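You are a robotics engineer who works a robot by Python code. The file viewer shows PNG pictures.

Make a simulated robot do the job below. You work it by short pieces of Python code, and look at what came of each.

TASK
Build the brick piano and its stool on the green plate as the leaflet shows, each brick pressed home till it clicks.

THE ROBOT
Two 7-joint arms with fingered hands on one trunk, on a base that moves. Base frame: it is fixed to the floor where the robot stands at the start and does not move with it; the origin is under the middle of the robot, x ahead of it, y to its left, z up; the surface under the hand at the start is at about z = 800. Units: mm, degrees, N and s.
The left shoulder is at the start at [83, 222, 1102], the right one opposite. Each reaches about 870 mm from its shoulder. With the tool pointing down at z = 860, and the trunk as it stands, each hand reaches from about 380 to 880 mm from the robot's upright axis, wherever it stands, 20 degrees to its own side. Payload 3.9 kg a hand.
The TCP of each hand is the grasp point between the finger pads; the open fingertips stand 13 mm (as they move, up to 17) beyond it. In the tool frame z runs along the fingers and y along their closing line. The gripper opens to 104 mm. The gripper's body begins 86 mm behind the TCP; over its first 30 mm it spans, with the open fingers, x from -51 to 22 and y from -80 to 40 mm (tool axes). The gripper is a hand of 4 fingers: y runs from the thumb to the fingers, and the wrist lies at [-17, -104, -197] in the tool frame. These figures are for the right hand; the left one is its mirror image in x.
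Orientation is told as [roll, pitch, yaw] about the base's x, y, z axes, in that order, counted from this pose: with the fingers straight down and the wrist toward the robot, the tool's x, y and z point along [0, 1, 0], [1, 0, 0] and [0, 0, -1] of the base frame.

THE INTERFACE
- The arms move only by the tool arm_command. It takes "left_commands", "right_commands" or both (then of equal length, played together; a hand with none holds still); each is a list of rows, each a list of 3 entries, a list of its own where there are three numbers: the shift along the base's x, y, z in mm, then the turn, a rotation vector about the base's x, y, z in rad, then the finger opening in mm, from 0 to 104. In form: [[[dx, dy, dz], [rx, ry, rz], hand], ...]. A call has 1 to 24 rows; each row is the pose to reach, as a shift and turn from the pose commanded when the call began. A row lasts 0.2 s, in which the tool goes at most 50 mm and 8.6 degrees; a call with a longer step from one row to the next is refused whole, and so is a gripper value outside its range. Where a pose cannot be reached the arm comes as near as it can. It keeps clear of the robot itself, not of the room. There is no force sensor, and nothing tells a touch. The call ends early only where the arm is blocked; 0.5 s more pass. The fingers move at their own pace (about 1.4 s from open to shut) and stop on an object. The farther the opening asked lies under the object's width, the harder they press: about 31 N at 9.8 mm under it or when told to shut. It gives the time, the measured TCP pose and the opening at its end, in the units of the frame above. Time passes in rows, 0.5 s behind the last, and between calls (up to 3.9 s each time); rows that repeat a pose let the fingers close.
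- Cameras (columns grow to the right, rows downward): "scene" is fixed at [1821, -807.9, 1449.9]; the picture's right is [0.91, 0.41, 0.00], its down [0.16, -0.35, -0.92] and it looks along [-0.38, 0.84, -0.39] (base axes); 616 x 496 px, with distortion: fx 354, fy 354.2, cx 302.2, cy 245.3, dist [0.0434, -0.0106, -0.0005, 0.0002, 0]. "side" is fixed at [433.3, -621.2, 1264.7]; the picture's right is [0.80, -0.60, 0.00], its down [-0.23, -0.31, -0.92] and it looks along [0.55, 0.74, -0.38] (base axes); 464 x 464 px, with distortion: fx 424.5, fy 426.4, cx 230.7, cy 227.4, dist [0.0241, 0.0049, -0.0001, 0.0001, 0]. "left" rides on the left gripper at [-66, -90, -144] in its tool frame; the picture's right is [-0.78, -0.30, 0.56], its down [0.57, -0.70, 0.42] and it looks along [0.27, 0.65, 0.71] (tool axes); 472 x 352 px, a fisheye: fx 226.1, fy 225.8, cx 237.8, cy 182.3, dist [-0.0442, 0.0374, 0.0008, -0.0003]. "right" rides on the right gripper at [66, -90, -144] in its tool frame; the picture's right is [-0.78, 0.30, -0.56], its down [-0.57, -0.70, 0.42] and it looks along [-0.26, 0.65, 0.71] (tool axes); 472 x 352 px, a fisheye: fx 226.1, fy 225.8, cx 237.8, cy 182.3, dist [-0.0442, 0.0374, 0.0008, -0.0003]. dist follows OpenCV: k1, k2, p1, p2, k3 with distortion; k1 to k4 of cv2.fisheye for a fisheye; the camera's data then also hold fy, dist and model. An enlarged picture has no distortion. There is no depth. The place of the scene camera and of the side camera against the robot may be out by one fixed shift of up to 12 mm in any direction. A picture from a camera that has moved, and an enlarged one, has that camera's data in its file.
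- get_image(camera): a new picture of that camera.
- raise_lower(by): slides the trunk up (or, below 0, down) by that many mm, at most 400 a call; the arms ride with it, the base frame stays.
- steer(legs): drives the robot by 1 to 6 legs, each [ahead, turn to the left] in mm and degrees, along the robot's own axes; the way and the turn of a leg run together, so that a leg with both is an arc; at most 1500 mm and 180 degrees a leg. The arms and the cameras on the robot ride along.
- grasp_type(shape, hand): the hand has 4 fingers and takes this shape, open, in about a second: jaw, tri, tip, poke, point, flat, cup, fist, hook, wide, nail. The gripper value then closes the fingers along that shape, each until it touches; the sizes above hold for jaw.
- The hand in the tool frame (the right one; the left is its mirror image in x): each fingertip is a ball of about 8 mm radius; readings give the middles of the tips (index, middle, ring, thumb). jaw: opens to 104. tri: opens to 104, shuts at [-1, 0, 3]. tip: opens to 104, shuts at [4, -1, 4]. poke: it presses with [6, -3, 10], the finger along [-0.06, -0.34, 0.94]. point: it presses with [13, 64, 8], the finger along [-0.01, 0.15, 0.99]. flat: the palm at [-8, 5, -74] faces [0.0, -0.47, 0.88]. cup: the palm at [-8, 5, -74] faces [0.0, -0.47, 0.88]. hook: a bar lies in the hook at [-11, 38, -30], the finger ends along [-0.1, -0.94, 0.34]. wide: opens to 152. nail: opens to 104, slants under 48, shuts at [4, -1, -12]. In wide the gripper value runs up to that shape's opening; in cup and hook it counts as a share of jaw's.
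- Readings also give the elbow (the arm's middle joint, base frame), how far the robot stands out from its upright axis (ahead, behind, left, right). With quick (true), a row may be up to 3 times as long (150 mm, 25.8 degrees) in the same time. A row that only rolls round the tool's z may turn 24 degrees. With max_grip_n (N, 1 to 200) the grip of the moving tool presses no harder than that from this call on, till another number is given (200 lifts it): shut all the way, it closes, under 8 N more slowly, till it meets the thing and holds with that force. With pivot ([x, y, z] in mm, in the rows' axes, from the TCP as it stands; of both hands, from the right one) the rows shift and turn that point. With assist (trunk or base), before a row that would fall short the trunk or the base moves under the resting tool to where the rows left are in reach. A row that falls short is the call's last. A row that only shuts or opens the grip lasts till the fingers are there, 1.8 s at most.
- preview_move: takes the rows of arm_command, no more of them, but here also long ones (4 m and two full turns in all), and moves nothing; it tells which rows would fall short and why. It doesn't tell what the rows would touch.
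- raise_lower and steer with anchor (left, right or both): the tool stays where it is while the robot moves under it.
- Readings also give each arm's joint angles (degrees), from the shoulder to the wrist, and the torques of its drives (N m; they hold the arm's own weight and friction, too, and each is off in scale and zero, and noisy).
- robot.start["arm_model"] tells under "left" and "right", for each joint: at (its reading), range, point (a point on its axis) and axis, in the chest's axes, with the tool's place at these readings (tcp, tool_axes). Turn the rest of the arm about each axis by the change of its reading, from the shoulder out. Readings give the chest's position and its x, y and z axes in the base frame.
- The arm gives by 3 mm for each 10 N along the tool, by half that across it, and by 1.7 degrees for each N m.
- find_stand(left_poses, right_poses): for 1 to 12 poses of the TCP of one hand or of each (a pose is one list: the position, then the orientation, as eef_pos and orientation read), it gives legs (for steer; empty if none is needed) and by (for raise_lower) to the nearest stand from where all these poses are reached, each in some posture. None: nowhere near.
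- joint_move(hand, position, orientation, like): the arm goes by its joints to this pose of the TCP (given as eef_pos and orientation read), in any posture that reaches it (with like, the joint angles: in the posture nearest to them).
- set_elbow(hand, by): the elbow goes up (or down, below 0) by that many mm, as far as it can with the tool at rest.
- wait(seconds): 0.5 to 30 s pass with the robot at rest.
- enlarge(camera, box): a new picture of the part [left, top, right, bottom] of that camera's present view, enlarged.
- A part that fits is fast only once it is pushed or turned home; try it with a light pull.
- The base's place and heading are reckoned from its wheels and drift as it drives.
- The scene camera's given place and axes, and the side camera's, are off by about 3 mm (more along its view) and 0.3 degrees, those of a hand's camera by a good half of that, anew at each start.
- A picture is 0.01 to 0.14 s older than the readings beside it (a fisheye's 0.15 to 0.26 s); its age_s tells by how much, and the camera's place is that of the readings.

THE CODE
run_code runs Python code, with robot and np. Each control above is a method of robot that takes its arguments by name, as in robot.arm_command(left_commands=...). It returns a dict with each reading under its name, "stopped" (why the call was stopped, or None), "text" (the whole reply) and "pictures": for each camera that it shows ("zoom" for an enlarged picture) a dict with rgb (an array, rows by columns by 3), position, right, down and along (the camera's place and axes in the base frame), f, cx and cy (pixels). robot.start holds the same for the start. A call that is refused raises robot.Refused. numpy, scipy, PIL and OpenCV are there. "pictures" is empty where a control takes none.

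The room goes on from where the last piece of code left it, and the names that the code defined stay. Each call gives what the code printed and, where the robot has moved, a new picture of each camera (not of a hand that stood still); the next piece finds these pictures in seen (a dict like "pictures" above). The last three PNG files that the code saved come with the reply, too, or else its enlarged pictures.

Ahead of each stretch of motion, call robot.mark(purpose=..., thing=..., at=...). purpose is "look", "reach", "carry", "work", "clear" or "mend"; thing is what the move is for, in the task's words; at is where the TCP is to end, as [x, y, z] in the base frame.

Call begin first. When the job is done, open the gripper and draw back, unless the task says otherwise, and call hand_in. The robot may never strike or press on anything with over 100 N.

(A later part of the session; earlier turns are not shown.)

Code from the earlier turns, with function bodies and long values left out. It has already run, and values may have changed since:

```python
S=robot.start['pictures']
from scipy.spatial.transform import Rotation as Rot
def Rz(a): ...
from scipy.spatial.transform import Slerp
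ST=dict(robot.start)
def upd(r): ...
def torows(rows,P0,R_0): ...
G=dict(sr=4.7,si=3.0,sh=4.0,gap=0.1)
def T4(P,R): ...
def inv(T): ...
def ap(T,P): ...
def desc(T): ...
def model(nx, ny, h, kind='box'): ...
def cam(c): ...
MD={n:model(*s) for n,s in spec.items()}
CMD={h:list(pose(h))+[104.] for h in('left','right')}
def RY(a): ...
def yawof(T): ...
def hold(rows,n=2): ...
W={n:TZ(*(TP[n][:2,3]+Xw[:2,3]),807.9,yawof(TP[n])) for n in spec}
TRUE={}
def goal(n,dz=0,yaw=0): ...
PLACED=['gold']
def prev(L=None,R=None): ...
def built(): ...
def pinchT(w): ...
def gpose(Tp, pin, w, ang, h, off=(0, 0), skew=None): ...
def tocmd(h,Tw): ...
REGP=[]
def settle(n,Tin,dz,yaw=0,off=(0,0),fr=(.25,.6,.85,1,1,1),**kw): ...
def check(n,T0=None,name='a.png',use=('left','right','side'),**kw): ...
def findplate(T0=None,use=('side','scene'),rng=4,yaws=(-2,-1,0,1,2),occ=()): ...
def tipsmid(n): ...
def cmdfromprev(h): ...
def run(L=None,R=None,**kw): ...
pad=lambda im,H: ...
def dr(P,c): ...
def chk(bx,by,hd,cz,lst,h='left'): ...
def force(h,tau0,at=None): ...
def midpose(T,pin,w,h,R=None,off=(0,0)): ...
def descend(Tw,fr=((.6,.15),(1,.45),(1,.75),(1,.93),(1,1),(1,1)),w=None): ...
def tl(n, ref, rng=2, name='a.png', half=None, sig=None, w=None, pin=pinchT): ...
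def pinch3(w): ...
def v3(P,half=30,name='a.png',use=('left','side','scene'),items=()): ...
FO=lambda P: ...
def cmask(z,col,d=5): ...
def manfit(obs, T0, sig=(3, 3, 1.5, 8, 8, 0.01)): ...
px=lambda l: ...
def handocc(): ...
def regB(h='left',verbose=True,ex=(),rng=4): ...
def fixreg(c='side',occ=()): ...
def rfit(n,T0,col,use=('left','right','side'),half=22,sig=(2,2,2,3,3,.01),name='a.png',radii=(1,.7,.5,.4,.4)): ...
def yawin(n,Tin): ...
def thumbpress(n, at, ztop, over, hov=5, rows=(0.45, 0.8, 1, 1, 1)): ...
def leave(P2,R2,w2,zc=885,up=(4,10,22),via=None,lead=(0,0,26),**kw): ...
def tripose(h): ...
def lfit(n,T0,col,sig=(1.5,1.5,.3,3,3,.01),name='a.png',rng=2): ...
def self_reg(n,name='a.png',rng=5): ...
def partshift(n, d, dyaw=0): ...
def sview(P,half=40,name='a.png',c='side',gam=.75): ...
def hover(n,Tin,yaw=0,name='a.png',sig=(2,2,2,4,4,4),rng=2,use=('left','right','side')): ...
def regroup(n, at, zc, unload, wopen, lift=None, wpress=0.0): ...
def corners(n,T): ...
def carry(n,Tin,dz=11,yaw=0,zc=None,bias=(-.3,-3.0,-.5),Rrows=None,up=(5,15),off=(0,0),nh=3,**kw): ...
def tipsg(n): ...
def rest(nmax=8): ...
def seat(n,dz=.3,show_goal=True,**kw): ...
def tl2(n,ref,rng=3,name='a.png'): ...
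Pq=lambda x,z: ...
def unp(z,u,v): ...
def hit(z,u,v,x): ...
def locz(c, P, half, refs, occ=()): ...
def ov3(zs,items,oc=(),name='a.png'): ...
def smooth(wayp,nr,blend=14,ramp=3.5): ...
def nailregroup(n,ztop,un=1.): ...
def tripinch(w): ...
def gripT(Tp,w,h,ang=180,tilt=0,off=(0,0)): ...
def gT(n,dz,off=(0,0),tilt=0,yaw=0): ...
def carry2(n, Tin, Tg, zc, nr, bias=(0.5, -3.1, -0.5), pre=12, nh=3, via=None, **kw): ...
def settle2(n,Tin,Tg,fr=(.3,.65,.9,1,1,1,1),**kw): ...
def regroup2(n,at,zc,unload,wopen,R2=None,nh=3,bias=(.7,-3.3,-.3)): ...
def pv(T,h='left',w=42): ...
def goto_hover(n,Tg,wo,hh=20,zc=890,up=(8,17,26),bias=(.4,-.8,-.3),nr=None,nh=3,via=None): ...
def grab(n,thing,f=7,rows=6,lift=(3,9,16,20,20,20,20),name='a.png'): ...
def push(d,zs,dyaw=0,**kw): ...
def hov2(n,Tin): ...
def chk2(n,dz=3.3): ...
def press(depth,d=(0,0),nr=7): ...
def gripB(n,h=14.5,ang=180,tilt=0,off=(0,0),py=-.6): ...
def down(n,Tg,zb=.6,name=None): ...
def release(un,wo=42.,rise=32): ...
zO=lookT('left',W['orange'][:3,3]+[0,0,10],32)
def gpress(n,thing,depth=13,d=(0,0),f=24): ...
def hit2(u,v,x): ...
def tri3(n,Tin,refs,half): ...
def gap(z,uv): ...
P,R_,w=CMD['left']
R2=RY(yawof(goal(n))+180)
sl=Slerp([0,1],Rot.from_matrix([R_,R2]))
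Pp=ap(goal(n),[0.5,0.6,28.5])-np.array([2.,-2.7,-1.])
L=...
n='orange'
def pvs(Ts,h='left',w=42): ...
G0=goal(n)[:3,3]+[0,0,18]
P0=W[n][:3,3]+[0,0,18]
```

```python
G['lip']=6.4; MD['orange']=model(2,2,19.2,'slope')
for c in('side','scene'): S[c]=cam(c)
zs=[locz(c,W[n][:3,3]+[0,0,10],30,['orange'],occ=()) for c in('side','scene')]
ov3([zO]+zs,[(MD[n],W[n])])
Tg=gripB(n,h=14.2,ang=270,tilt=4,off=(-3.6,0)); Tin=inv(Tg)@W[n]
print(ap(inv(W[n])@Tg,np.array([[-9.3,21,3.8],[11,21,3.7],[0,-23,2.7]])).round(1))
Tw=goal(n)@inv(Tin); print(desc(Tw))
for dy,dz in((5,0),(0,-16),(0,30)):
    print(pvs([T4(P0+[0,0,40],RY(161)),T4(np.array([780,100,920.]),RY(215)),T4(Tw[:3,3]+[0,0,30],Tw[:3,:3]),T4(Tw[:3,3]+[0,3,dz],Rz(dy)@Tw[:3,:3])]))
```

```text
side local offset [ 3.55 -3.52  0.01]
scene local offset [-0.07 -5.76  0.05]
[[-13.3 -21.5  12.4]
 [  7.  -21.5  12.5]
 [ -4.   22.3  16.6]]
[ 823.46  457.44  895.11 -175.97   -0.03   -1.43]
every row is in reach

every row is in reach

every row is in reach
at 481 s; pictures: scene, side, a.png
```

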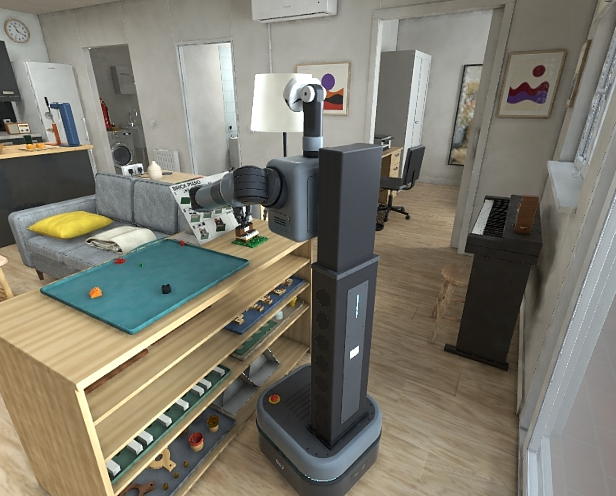

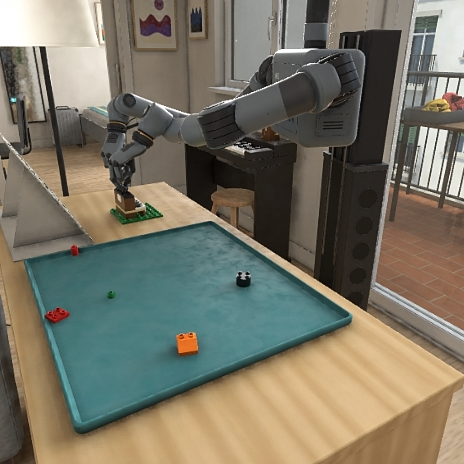

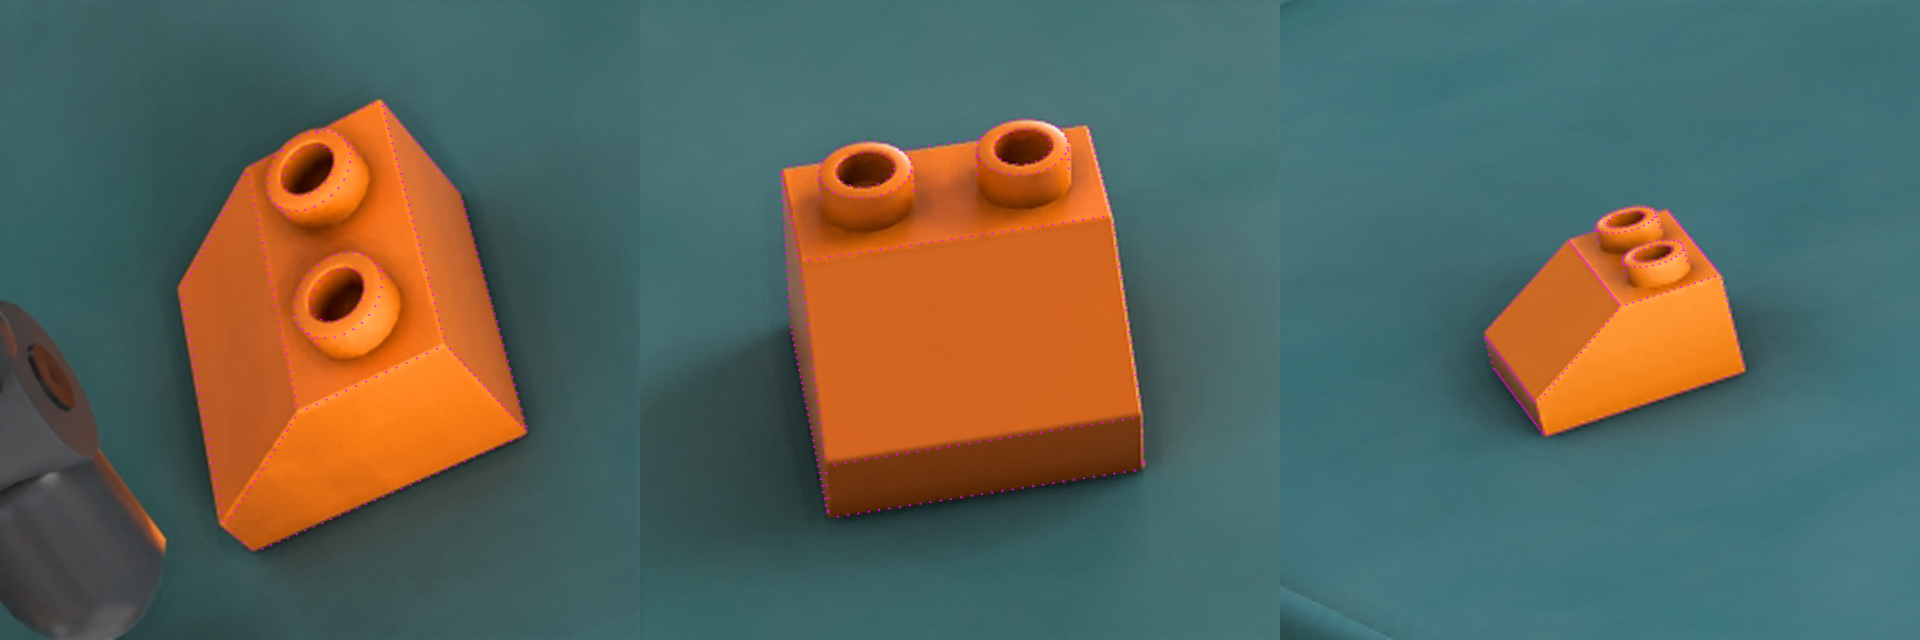

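```python
L=goto_hover(n,Tg,42.,hh=24,up=(9,20,33),zc=920,bias=(1.2,0,-1)); assert len(L)<=24 and prev(L)
robot.mark(purpose='reach',thing='orange slope',at=[float(x) for x in Tg[:3,3]])
run(L)
Tt=self_reg(n,rng=6); print(ST['left_fingertips'])
```

```text
23 [[828.0, 494.0, 884.0], [828.0, 494.0, 895.0], [828.0, 494.0, 908.0], [824.0, 477.0, 916.0], [815.0, 434.0, 917.0], [806.0, 390.0, 913.0], [706.0, -91.0, 876.0], [697.0, -134.0, 870.0], [691.0, -166.0, 856.0], [688.0, -178.0, 851.0], [688.0, -178.0, 851.0]]
every row is in reach
left meas [ 688.7 -176.   848.9] -cmd [ 0.6  2.2 -1.6] [-0.1  0.3  0.3] w 42.0 41.6 tips [-8.7, 29.0, 3.4] [-0.1, -30.2, 3.3] t 486.0
  fit n 206/211 med|r| 0.49 px sd [0.22 0.08 0.39 0.16 0.18 0.17]
  true-camimplied [-0.13 -0.11 -0.2  -0.03  0.07  0.07] true-cmd [ 0.04  1.16 -1.5  -0.35  0.29  0.29] true-read [-0.59 -1.    0.15 -0.22  0.03 -0.01]
tips in part frame [[-13.2, -31.1, 35.8], [6.3, -30.8, 35.4], [-5.0, 28.0, 39.9]]
[[-8.7, 29.0, 3.4], [10.8, 28.9, 3.9], [30.0, -6.9, -54.1], [-0.1, -30.2, 3.3]]
at 486 s; pictures: scene, left, side, a.png
```

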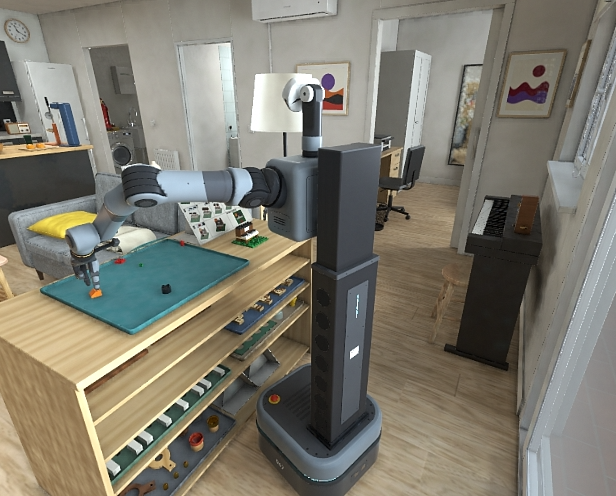

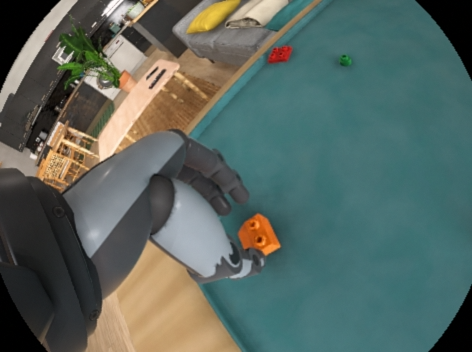

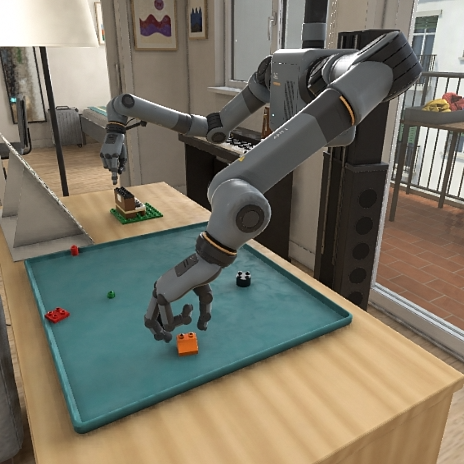

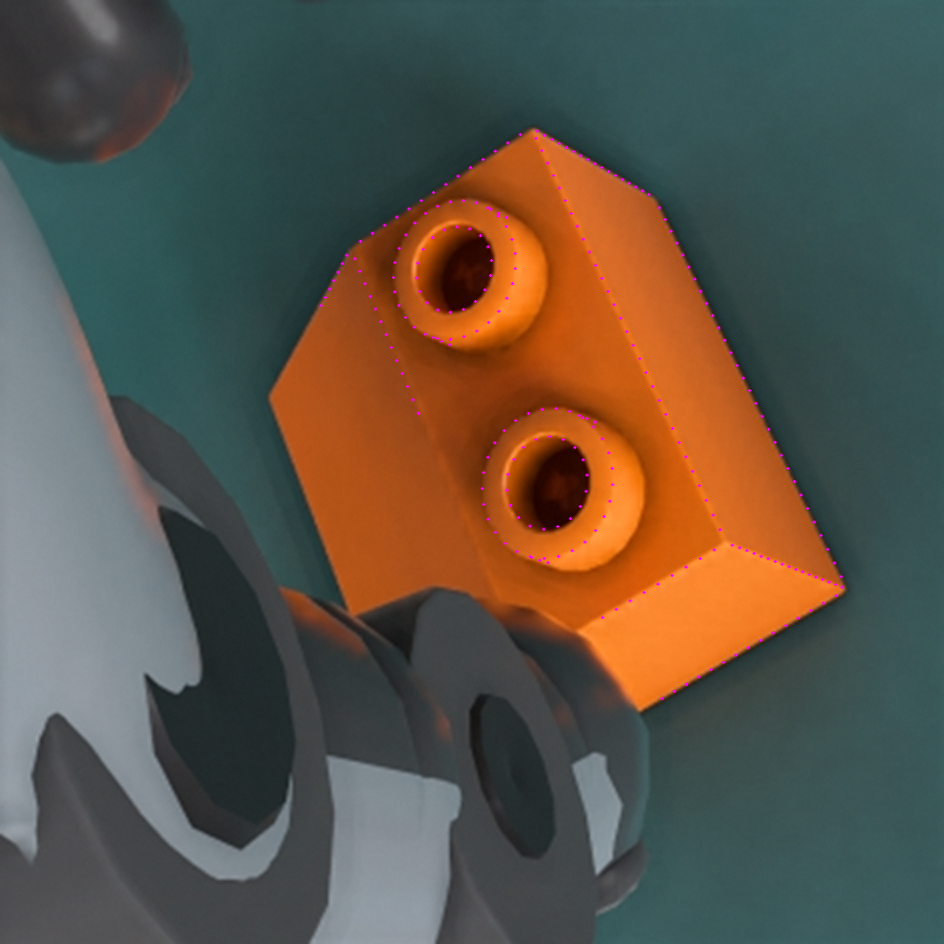

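```python
Tg=gripB(n,h=14.2,ang=270,tilt=4,off=(-3.9,0))
Tt=down(n,Tg,-.3)
```

```text
step [  1.3  -0.9 -23.5]
every row is in reach
left meas [ 691.3 -177.   824.6] -cmd [ 2.   2.  -2.1] [0.1 0.1 0. ] w 42.0 41.6 tips [-8.7, 29.0, 3.4] [-0.1, -30.2, 3.3] t 487.5
  fit n 170/176 med|r| 0.50 px sd [0.26 0.07 0.38 0.17 0.19 0.18]
  true-camimplied [-2.01 -0.4   0.77 -0.06  0.12  0.02] true-cmd [ 1.55  0.4  -1.58  0.03  0.34  0.07] true-read [-0.42 -1.64  0.57 -0.1   0.22  0.02]
tips in part frame [[-12.9, -27.8, 12.0], [6.6, -27.8, 11.4], [-4.1, 31.2, 16.0]]
at 488 s; pictures: scene, left, side, a.png
```

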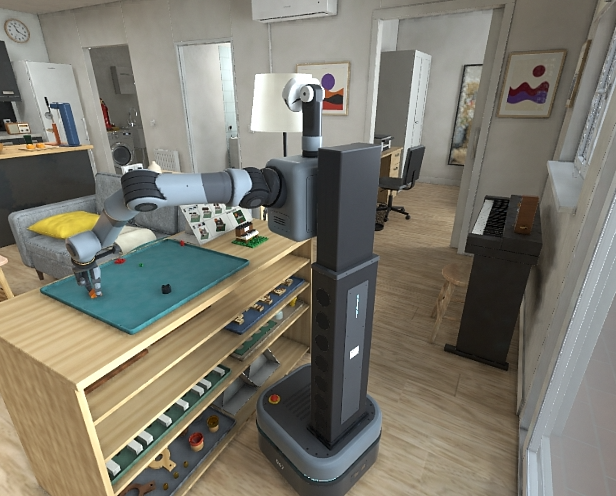

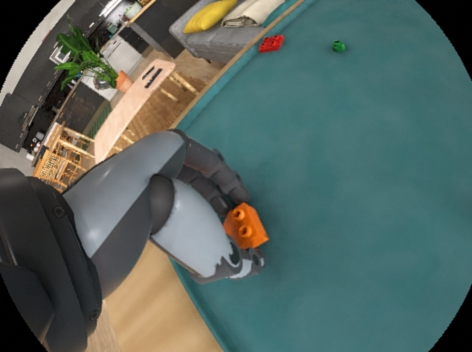

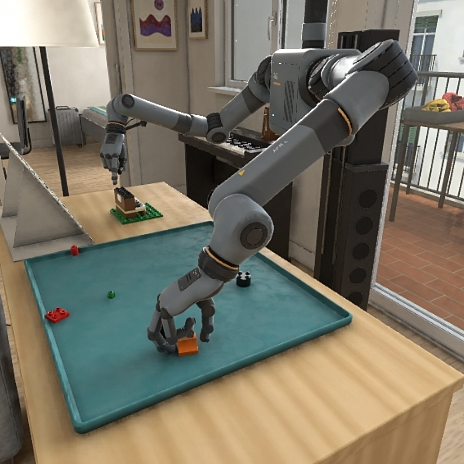

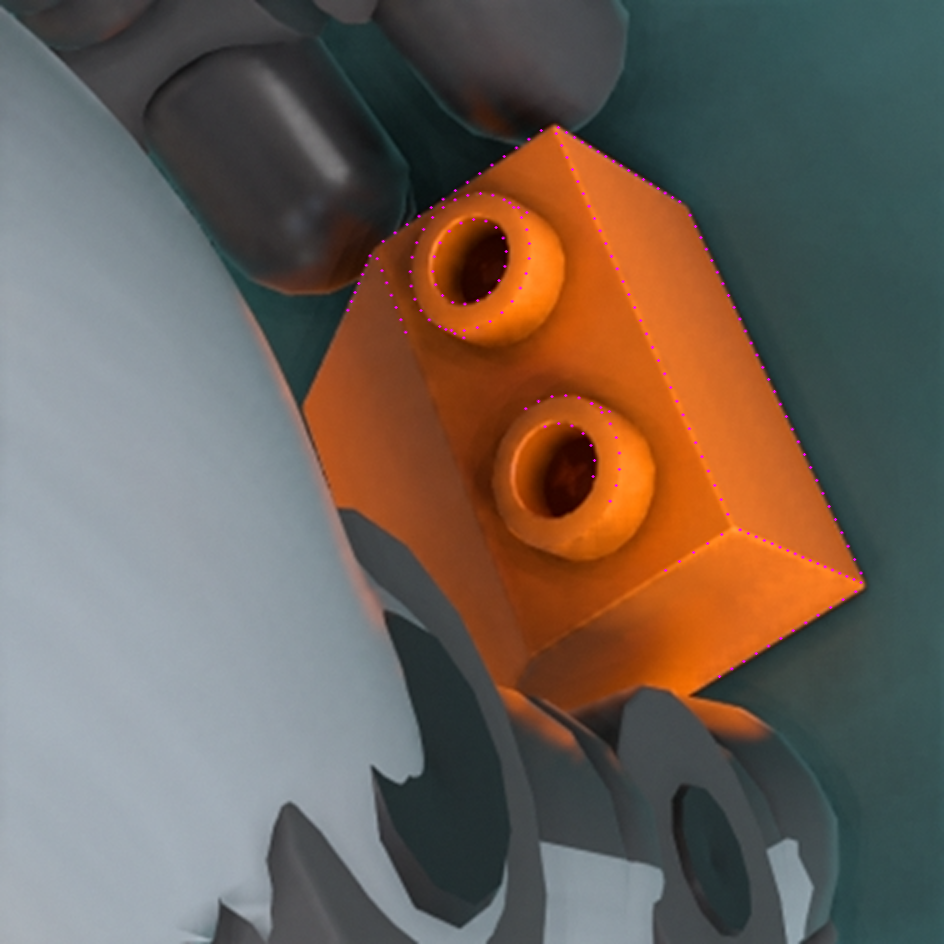

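```python
Tin=grab(n,'orange slope',f=8,rows=4)
Tw=gT(n,8)@inv(Tin); P,R_,w=CMD['left']; Rc=Tw[:3,:3]@TRUE['left'][:3,:3].T@R_; Pc=Tw[:3,3]-np.array([1.5,-2.6,-1.])
Rm=Slerp([0,1],Rot.from_matrix([R_,Rc])); r=lambda f:Rm(f).as_matrix()
L=hold(smooth([(P,R_,w),(P+[4,16,16],r(.02),w),(np.r_[790,280,Pc[2]+12],r(.74),w),(Pc+[-2,-12,12],Rc,w),(Pc,Rc,w)],21,ramp=2.8),3)
print([np.round(l[0]).tolist() for l in L],max(np.linalg.norm(L[i+1][0]-L[i][0]) for i in range(20)),max(np.degrees(Rot.from_matrix(L[i+1][1]@L[i][1].T).magnitude()) for i in range(20))); prev(L)
print(robot.preview_move(left_commands=torows(L,P,R_))['text'])
```

```text
left meas [ 691.  -177.1  824.7] -cmd [ 1.7  1.9 -2. ] [0.2 0.3 0. ] w 0.0 27.6 tips [-9.4, 21.1, 4.6] [-0.3, -23.4, 2.7] t 489.2
left meas [ 691.3 -177.2  845.4] -cmd [ 2.   1.8 -1.3] [0.2 0.3 0. ] w 0.0 27.6 tips [-9.4, 21.1, 4.6] [0.2, -23.0, 3.1] t 490.8
[[-9.4, 21.1, 4.6], [10.3, 21.2, 4.2], [30.5, -4.5, -63.8], [0.2, -23.0, 3.1]]
  fit n 122/125 med|r| 0.40 px sd [0.36 0.09 0.51 0.24 0.42 0.21]
orange [ 690.1  -182.97  828.7     1.65   -0.34 -108.63] slip in tool axes [ 0.14 -1.43  0.09  1.85  0.3  -0.33] tips [[-13.8, -20.9, 12.1], [-3.7, 23.1, 15.0]]
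[[691.0, -173.0, 853.0], [695.0, -155.0, 863.0], [702.0, -121.0, 868.0], [710.0, -86.0, 872.0], [718.0, -51.0, 876.0], [725.0, -16.0, 880.0], [733.0, 19.0, 885.0], [741.0, 55.0, 889.0], [749.0, 90.0, 893.0], [756.0, 125.0, 897.0], [764.0, 160.0, 901.0], [772.0, 195.0, 906.0], [779.0, 231.0, 910.0], [787.0, 266.0, 914.0], [794.0, 301.0, 916.0], [800.0, 337.0, 916.0], [806.0, 373.0, 916.0], [813.0, 408.0, 916.0], [818.0, 440.0, 915.0], [821.0, 456.0, 908.0], [822.0, 461.0, 904.0], [822.0, 461.0, 904.0], [822.0, 461.0, 904.0], [822.0, 461.0, 904.0]] 36.25368576856274 6.129329855723179
every row is in reach
every row is in reach
left fingertips at the last pose, as now bent (base frame): [[814.0, 442.0, 898.0], [834.0, 441.0, 897.0], [855.0, 463.0, 966.0], [825.0, 485.0, 900.0]]
at 491 s; pictures: scene, left, side, a.png
```

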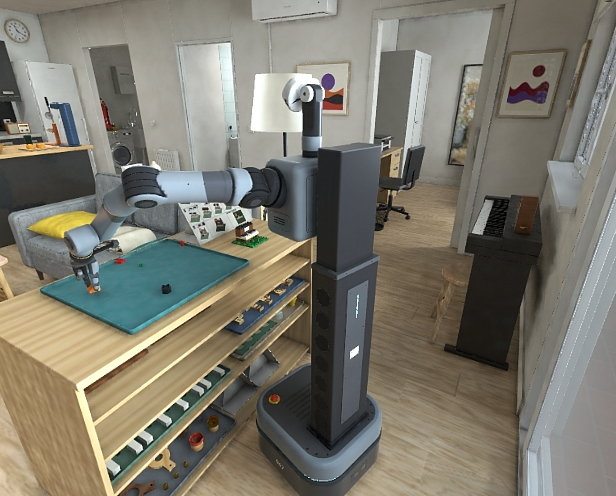

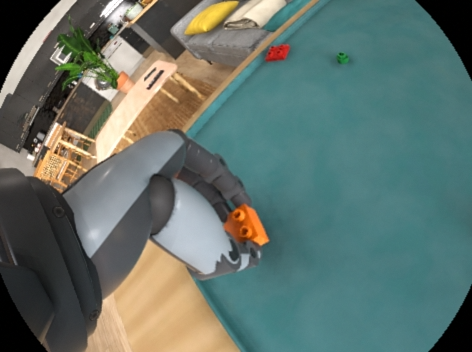

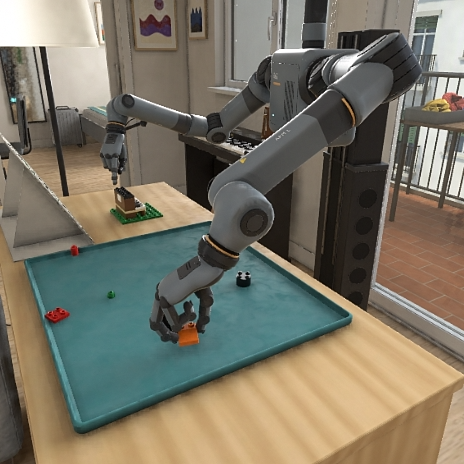

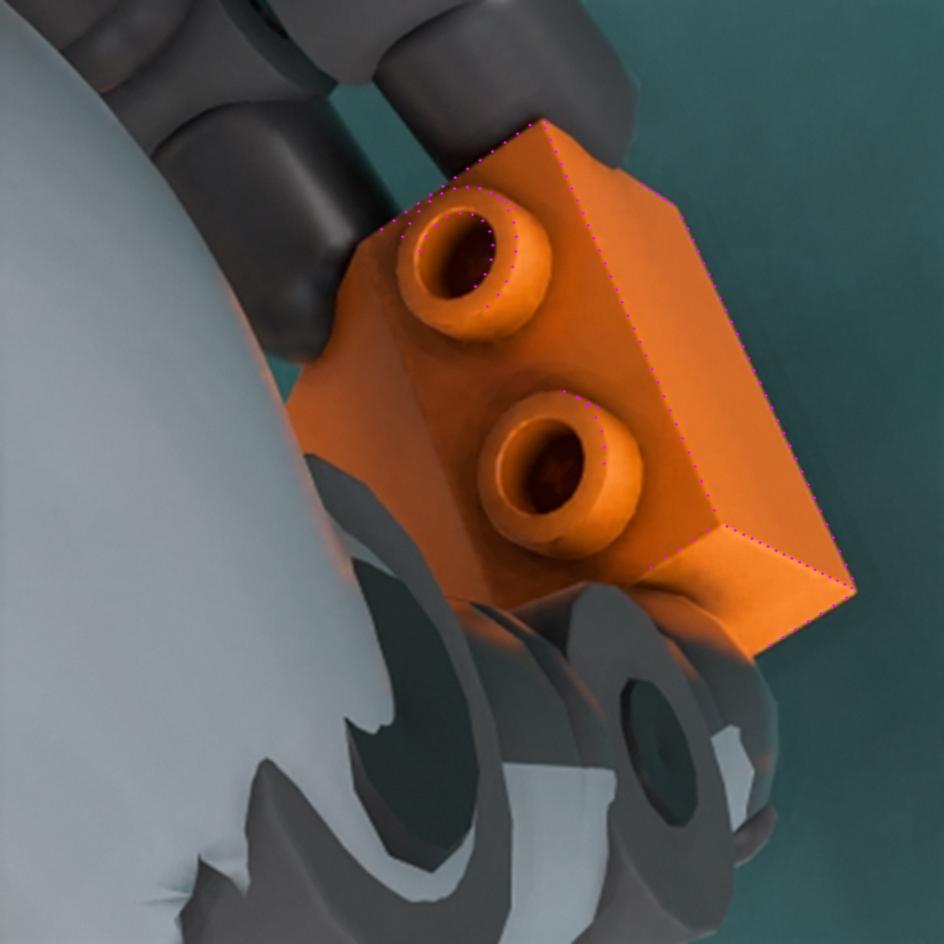

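```python
import inspect
print([np.round(l[0]).tolist() for l in L]); print(gT(n,8)[:3,3])
assert prev(L)
robot.mark(purpose='carry',thing='orange slope',at=[float(x) for x in (gT(n,8)@inv(Tin))[:3,3]])
run(L); Tin=hov2(n,Tin)
```

```text
[[691.0, -173.0, 853.0], [695.0, -155.0, 863.0], [702.0, -121.0, 868.0], [710.0, -86.0, 872.0], [718.0, -51.0, 876.0], [725.0, -16.0, 880.0], [733.0, 19.0, 885.0], [741.0, 55.0, 889.0], [749.0, 90.0, 893.0], [756.0, 125.0, 897.0], [764.0, 160.0, 901.0], [772.0, 195.0, 906.0], [779.0, 231.0, 910.0], [787.0, 266.0, 914.0], [794.0, 301.0, 916.0], [800.0, 337.0, 916.0], [806.0, 373.0, 916.0], [813.0, 408.0, 916.0], [818.0, 440.0, 915.0], [821.0, 456.0, 908.0], [822.0, 461.0, 904.0], [822.0, 461.0, 904.0], [822.0, 461.0, 904.0], [822.0, 461.0, 904.0]]
[827.48463467 458.18818455 885.45875723]
every row is in reach
left meas [824.  462.3 902.2] -cmd [ 2.1  1.4 -1.6] [0.1 0.1 0.1] w 0.0 27.6 tips [-9.4, 21.1, 4.6] [0.2, -23.0, 3.1] t 495.7
  fit n 7775/8078 med|r| 0.56 px sd [0.02 0.04 0.01 0.01 0.01 0.03]
plate [860.32 489.48 800.7    0.03  -0.03  -1.44] moved [-0.    0.06  0.01  0.    0.   -0.02]
  fit n 20679/22497 med|r| 0.34 px sd [0.01 0.01 0.04 0.01 0.01 0.01]
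  true-camimplied [ 0.34 -3.14 -0.23  0.03  0.03  0.15] true-cmd [ 2.14 -2.36 -2.06  0.13 -0.09  0.2 ] true-read [ 0.   -3.79 -0.5   0.06 -0.18  0.14]
  fit n 127/127 med|r| 0.28 px sd [0.15 0.3  0.46 0.38 0.21 0.2 ]
orange [828.09 458.8  884.36   0.56  -0.9   -1.44] slip in tool axes [-0.04 -0.15  0.05 -0.13  0.87  0.11] tips [[-13.5, -21.1, 12.3], [-3.5, 22.9, 15.1]]
left only [ 0.6   0.56  6.89  0.53 -0.87  0.  ]
  fit n 328/370 med|r| 0.41 px sd [0.05 0.09 0.04 0.2  0.15 0.14]
orange in goal frame [ 0.39  0.83  7.78  0.21 -1.16 -0.14]
{'front-right': 8.17, 'front-left': 8.05, 'back-right': 7.52, 'back-left': 7.4}
at 496 s; pictures: scene, left, side, a.png
```

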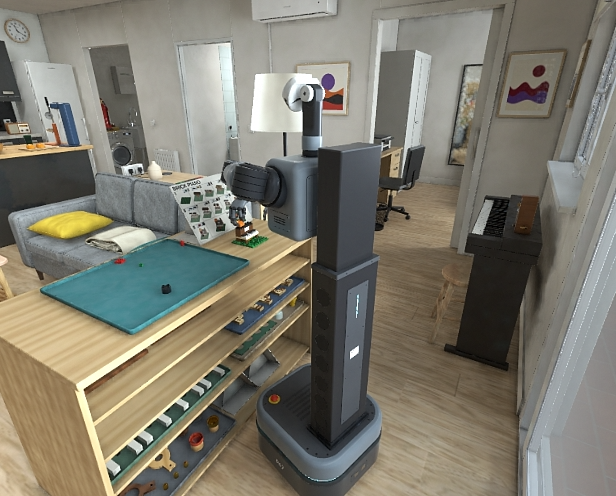

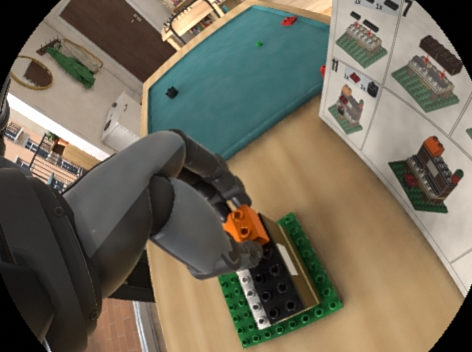

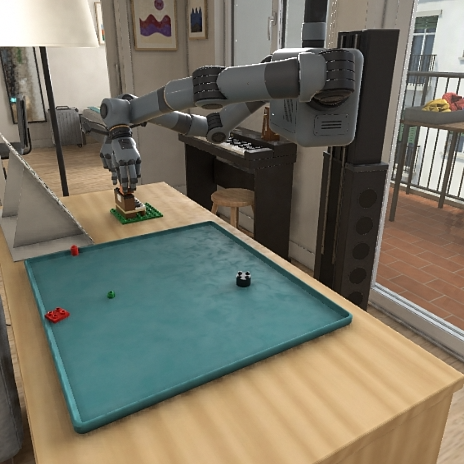

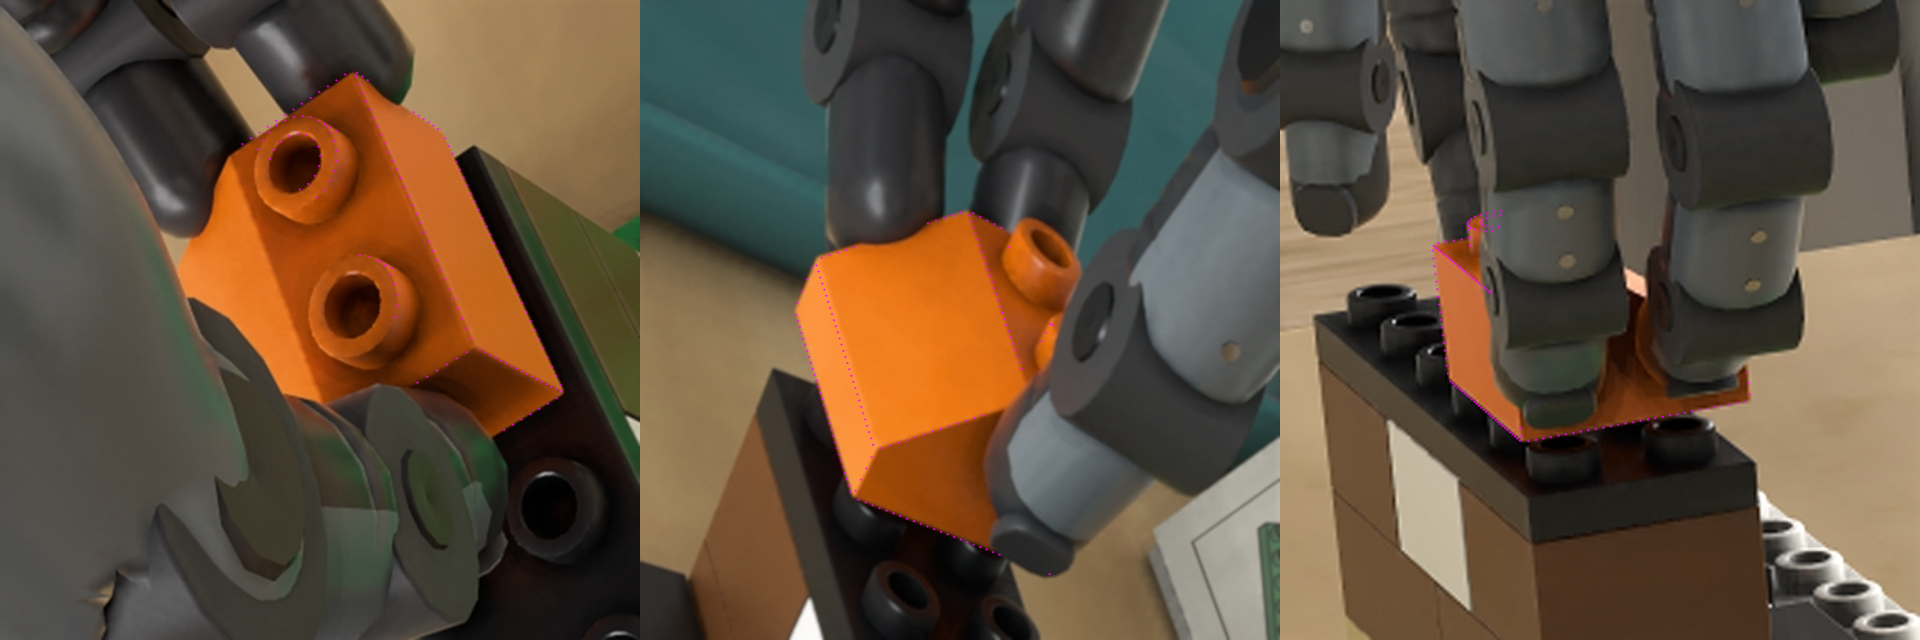

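```python
from PIL import Image
a=robot.enlarge(camera='left',box=[375,115,472,230])['pictures']['zoom']['rgb']
b=robot.enlarge(camera='scene',box=[165,170,245,250])['pictures']['zoom']['rgb']
c=robot.enlarge(camera='left',box=[320,70,390,140])['pictures']['zoom']['rgb']
Image.fromarray(a).save('a.png');Image.fromarray(b).save('b.png');Image.fromarray(c).save('c.png')
import os; print([f for f in os.listdir('.') if f.endswith('.png')], os.getcwd())
```

```text
['leaf.png', 'v_left.png', 'a.png', 'c.png', 'v_scene.png', 'd.png', 'e.png', 'v_right.png', 'b.png'] /workdir/runs/start0
at 496 s; pictures: a.png, b.png, c.png
```

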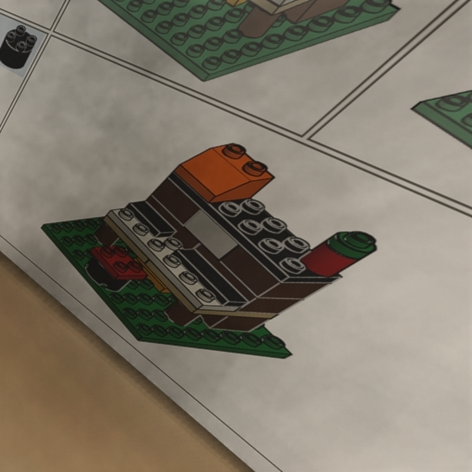

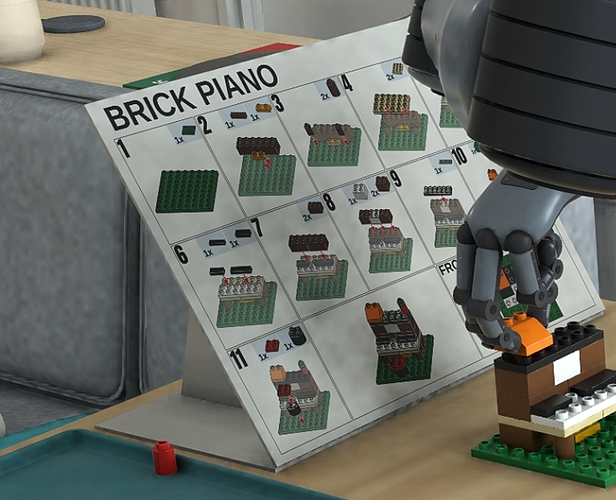

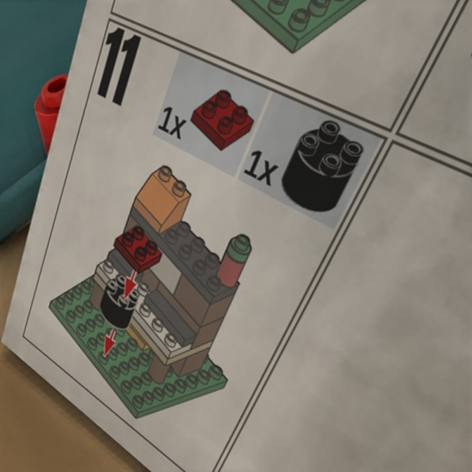

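```python
settle2(n,Tin,gT(n,5,tilt=.6)); Tin=hov2(n,Tin)
```

```text
step [-0.24 -0.77 -2.75]
left meas [822.9 461.3 899.5] -cmd [ 1.3  1.2 -1.5] [-0.  -0.2 -0.2] w 0.0 27.6 tips [-9.4, 21.1, 4.6] [0.2, -23.0, 3.1] t 497.2
  fit n 7700/7985 med|r| 0.56 px sd [0.02 0.04 0.01 0.01 0.01 0.03]
plate [860.32 489.46 800.71   0.03  -0.03  -1.44] moved [-0.   -0.01  0.01  0.    0.    0.01]
  fit n 20598/22367 med|r| 0.33 px sd [0.01 0.01 0.04 0.01 0.01 0.01]
  true-camimplied [-0.99 -3.16 -1.86  0.13  0.15  0.07] true-cmd [ 1.94 -2.23 -2.09  0.13 -0.15  0.04] true-read [ 0.65 -3.43 -0.58  0.16  0.01  0.2 ]
  fit n 126/128 med|r| 0.31 px sd [0.15 0.31 0.47 0.39 0.21 0.2 ]
orange [827.46 458.19 881.68   0.43  -0.48  -1.44] slip in tool axes [ 0.19  0.21  0.74  0.4  -0.23 -0.17] tips [[-13.5, -21.1, 12.2], [-3.5, 22.8, 15.0]]
left only [-0.02 -0.04  4.21  0.4  -0.44 -0.01]
  fit n 326/366 med|r| 0.39 px sd [0.05 0.09 0.04 0.21 0.15 0.14]
orange in goal frame [-0.22  0.19  4.9   0.01 -0.54 -0.06]
{'front-right': 5.05, 'front-left': 5.05, 'back-right': 4.75, 'back-left': 4.75}
at 497 s; pictures: scene, left, side, a.png
```

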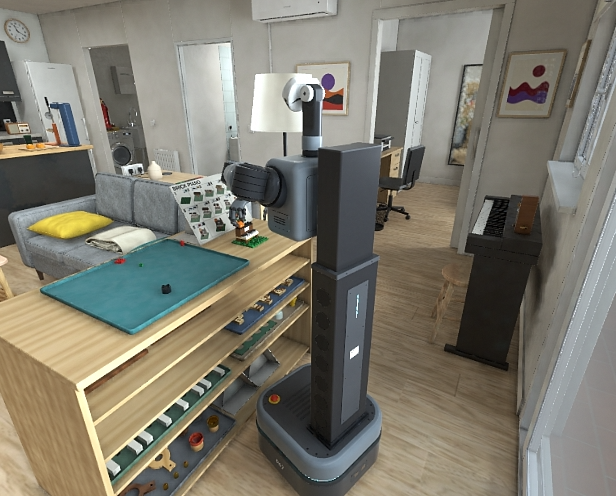

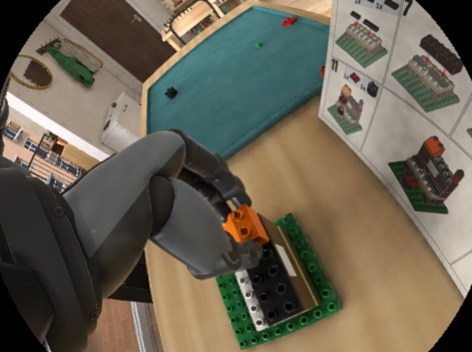

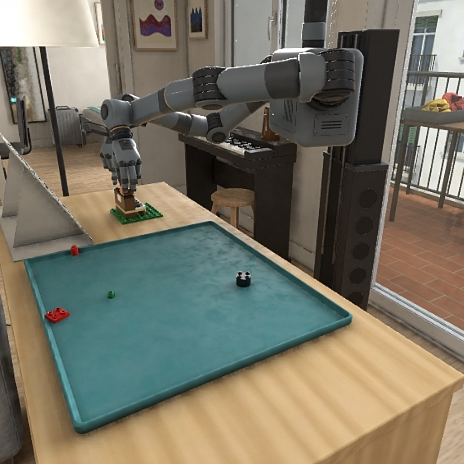

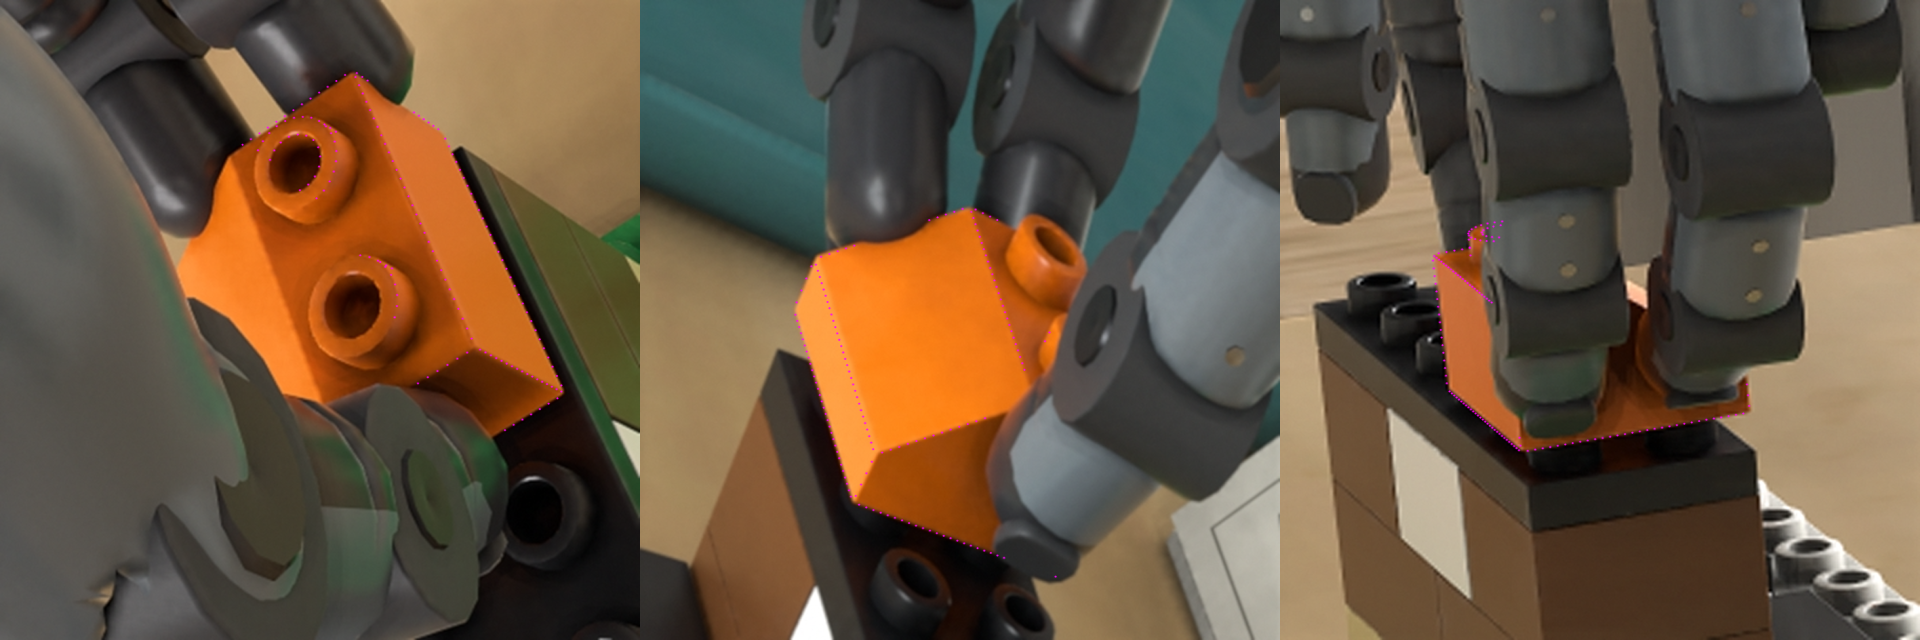

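```python
robot.mark(purpose='work',thing='orange slope',at=[float(x) for x in (gT(n,0)@inv(Tin))[:3,3]])
push((0.1,-0.1),(1,2.2,3.4,4.3)); Tin=hov2(n,Tin)
```

```text
left meas [823.9 461.8 896.6] -cmd [ 2.2  1.8 -0.1] [-0.  -0.1 -0.2] w 0.0 27.7 tips [-9.4, 21.1, 4.6] [0.2, -23.0, 3.1] t 498.7
[ 1.1 -2.   4.5] [[-9.4, 21.1, 4.6], [10.9, 21.2, 3.8], [30.5, -4.5, -63.8], [0.2, -23.0, 3.1]]
  fit n 7630/7937 med|r| 0.54 px sd [0.02 0.04 0.01 0.01 0.01 0.03]
plate [860.22 489.57 800.72   0.03  -0.03  -1.55] moved [-0.1   0.11  0.01  0.    0.   -0.11]
  fit n 20061/21913 med|r| 0.34 px sd [0.01 0.01 0.04 0.01 0.01 0.01]
  true-camimplied [-1.01 -4.2  -0.49  0.1   0.13  0.07] true-cmd [ 1.76 -2.21  0.23  0.12 -0.07  0.04] true-read [-0.42 -4.01  0.34  0.14 -0.    0.2 ]
  fit n 121/126 med|r| 0.26 px sd [0.15 0.31 0.47 0.39 0.21 0.2 ]
orange [827.46 458.09 880.09   0.3   -0.69  -1.52] slip in tool axes [0.3  0.26 0.28 0.28 0.2  0.01] tips [[-13.5, -21.2, 11.8], [-3.5, 22.8, 14.7]]
left only [ 0.15 -0.31  2.61  0.27 -0.66  0.03]
  fit n 322/363 med|r| 0.39 px sd [0.05 0.09 0.04 0.22 0.15 0.14]
orange in goal frame [-0.04 -0.06  3.3  -0.08 -0.81 -0.01]
{'front-right': 3.5, 'front-left': 3.55, 'back-right': 3.05, 'back-left': 3.1}
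at 499 s; pictures: scene, side, a.png
```

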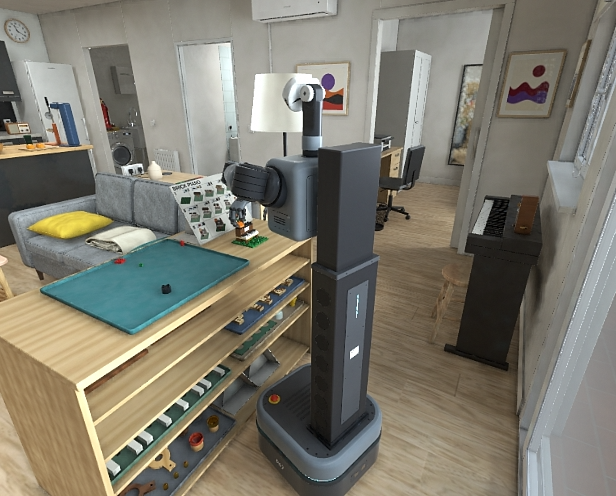

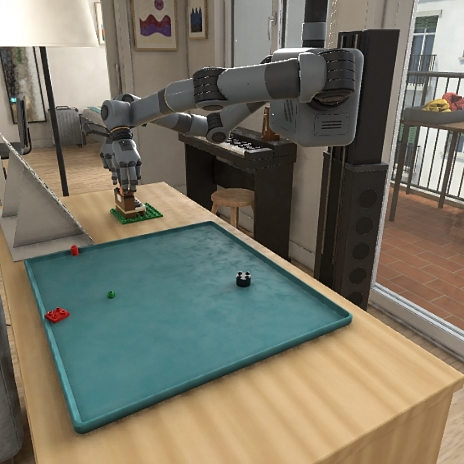

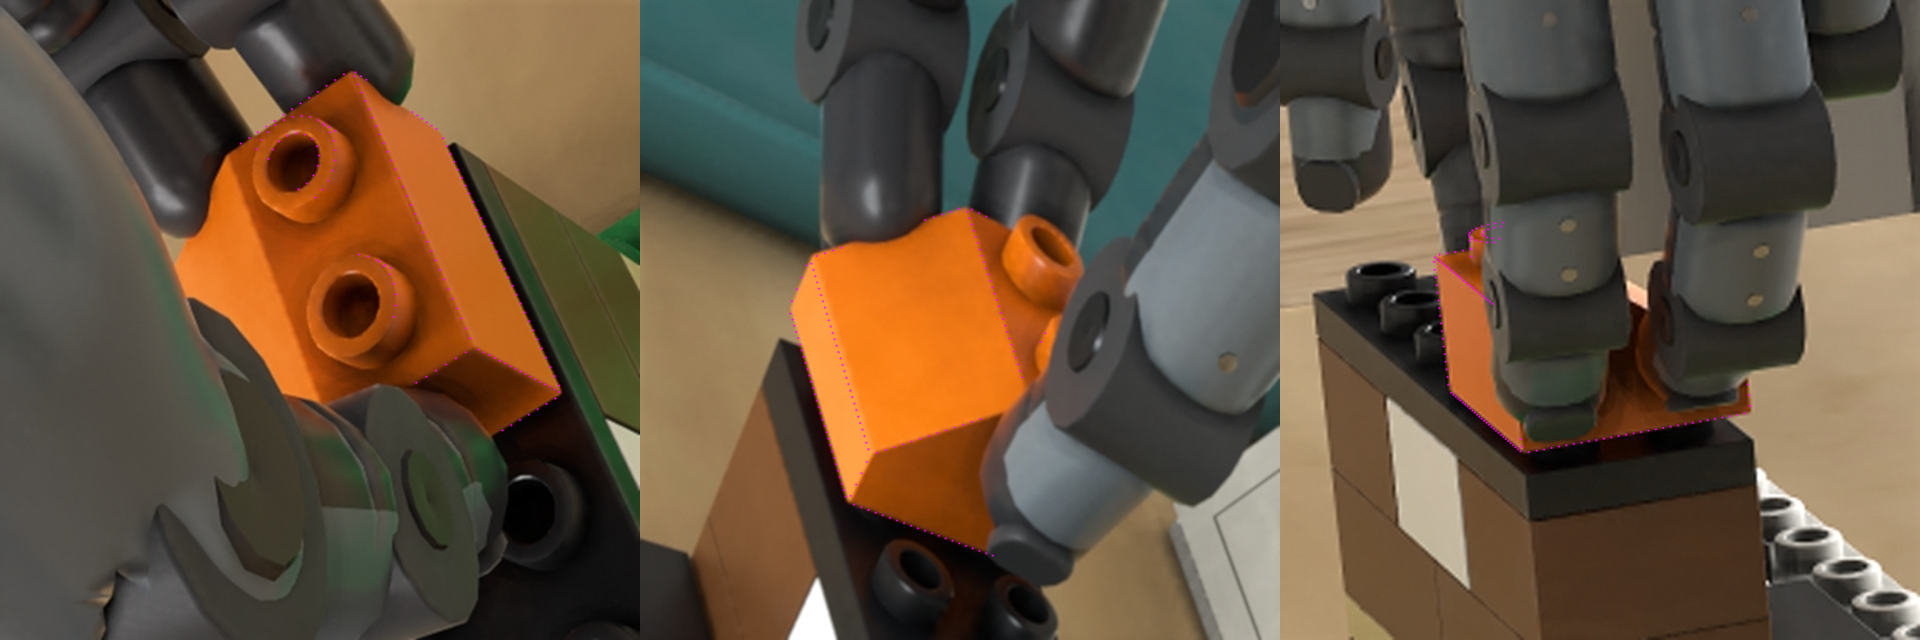

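```python
T=gpress(n,'orange slope',13)
```

```text
left meas [823.1 461.6 893. ] -cmd [1.4 1.6 9.3] [ 0.1  0.3 -0. ] w 0.0 25.8 tips [-8.5, 19.6, 2.7] [0.9, -21.9, 1.8] t 500.8
[ 1.2  0.6 18.1] [[-8.5, 19.6, 2.7], [10.7, 20.0, 2.7], [30.1, -4.3, -64.3], [0.9, -21.9, 1.8]]
  fit n 7621/7936 med|r| 0.53 px sd [0.02 0.04 0.01 0.01 0.01 0.03]
plate [860.18 489.52 800.72   0.04  -0.03  -1.55] moved [-0.04 -0.05  0.01  0.   -0.    0.  ]
  fit n 20546/22418 med|r| 0.33 px sd [0.01 0.01 0.04 0.01 0.01 0.01]
  true-camimplied [-0.87 -3.41 -2.52  0.    0.18  0.13] true-cmd [ 1.51 -2.21  8.59  0.14  0.4   0.11] true-read [ 0.13 -3.81 -0.7   0.05  0.07  0.15]
  fit n 308/355 med|r| 0.38 px sd [0.05 0.09 0.04 0.23 0.15 0.14]
orange in goal frame [-0.03 -0.05 -0.09  0.19 -0.22 -0.24]
  tips in goal frame [[-12.7, -20.1, 11.6], [-3.1, 21.3, 13.9]]
tips [[-12.7, -20.1, 11.6], [6.5, -20.6, 11.0], [-3.1, 21.3, 13.9]] mean [-3.1 -6.5 12.1]
{'front-right': 0.02, 'front-left': -0.08, 'back-right': -0.1, 'back-left': -0.21}
at 501 s; pictures: scene, left, side, a.png
```

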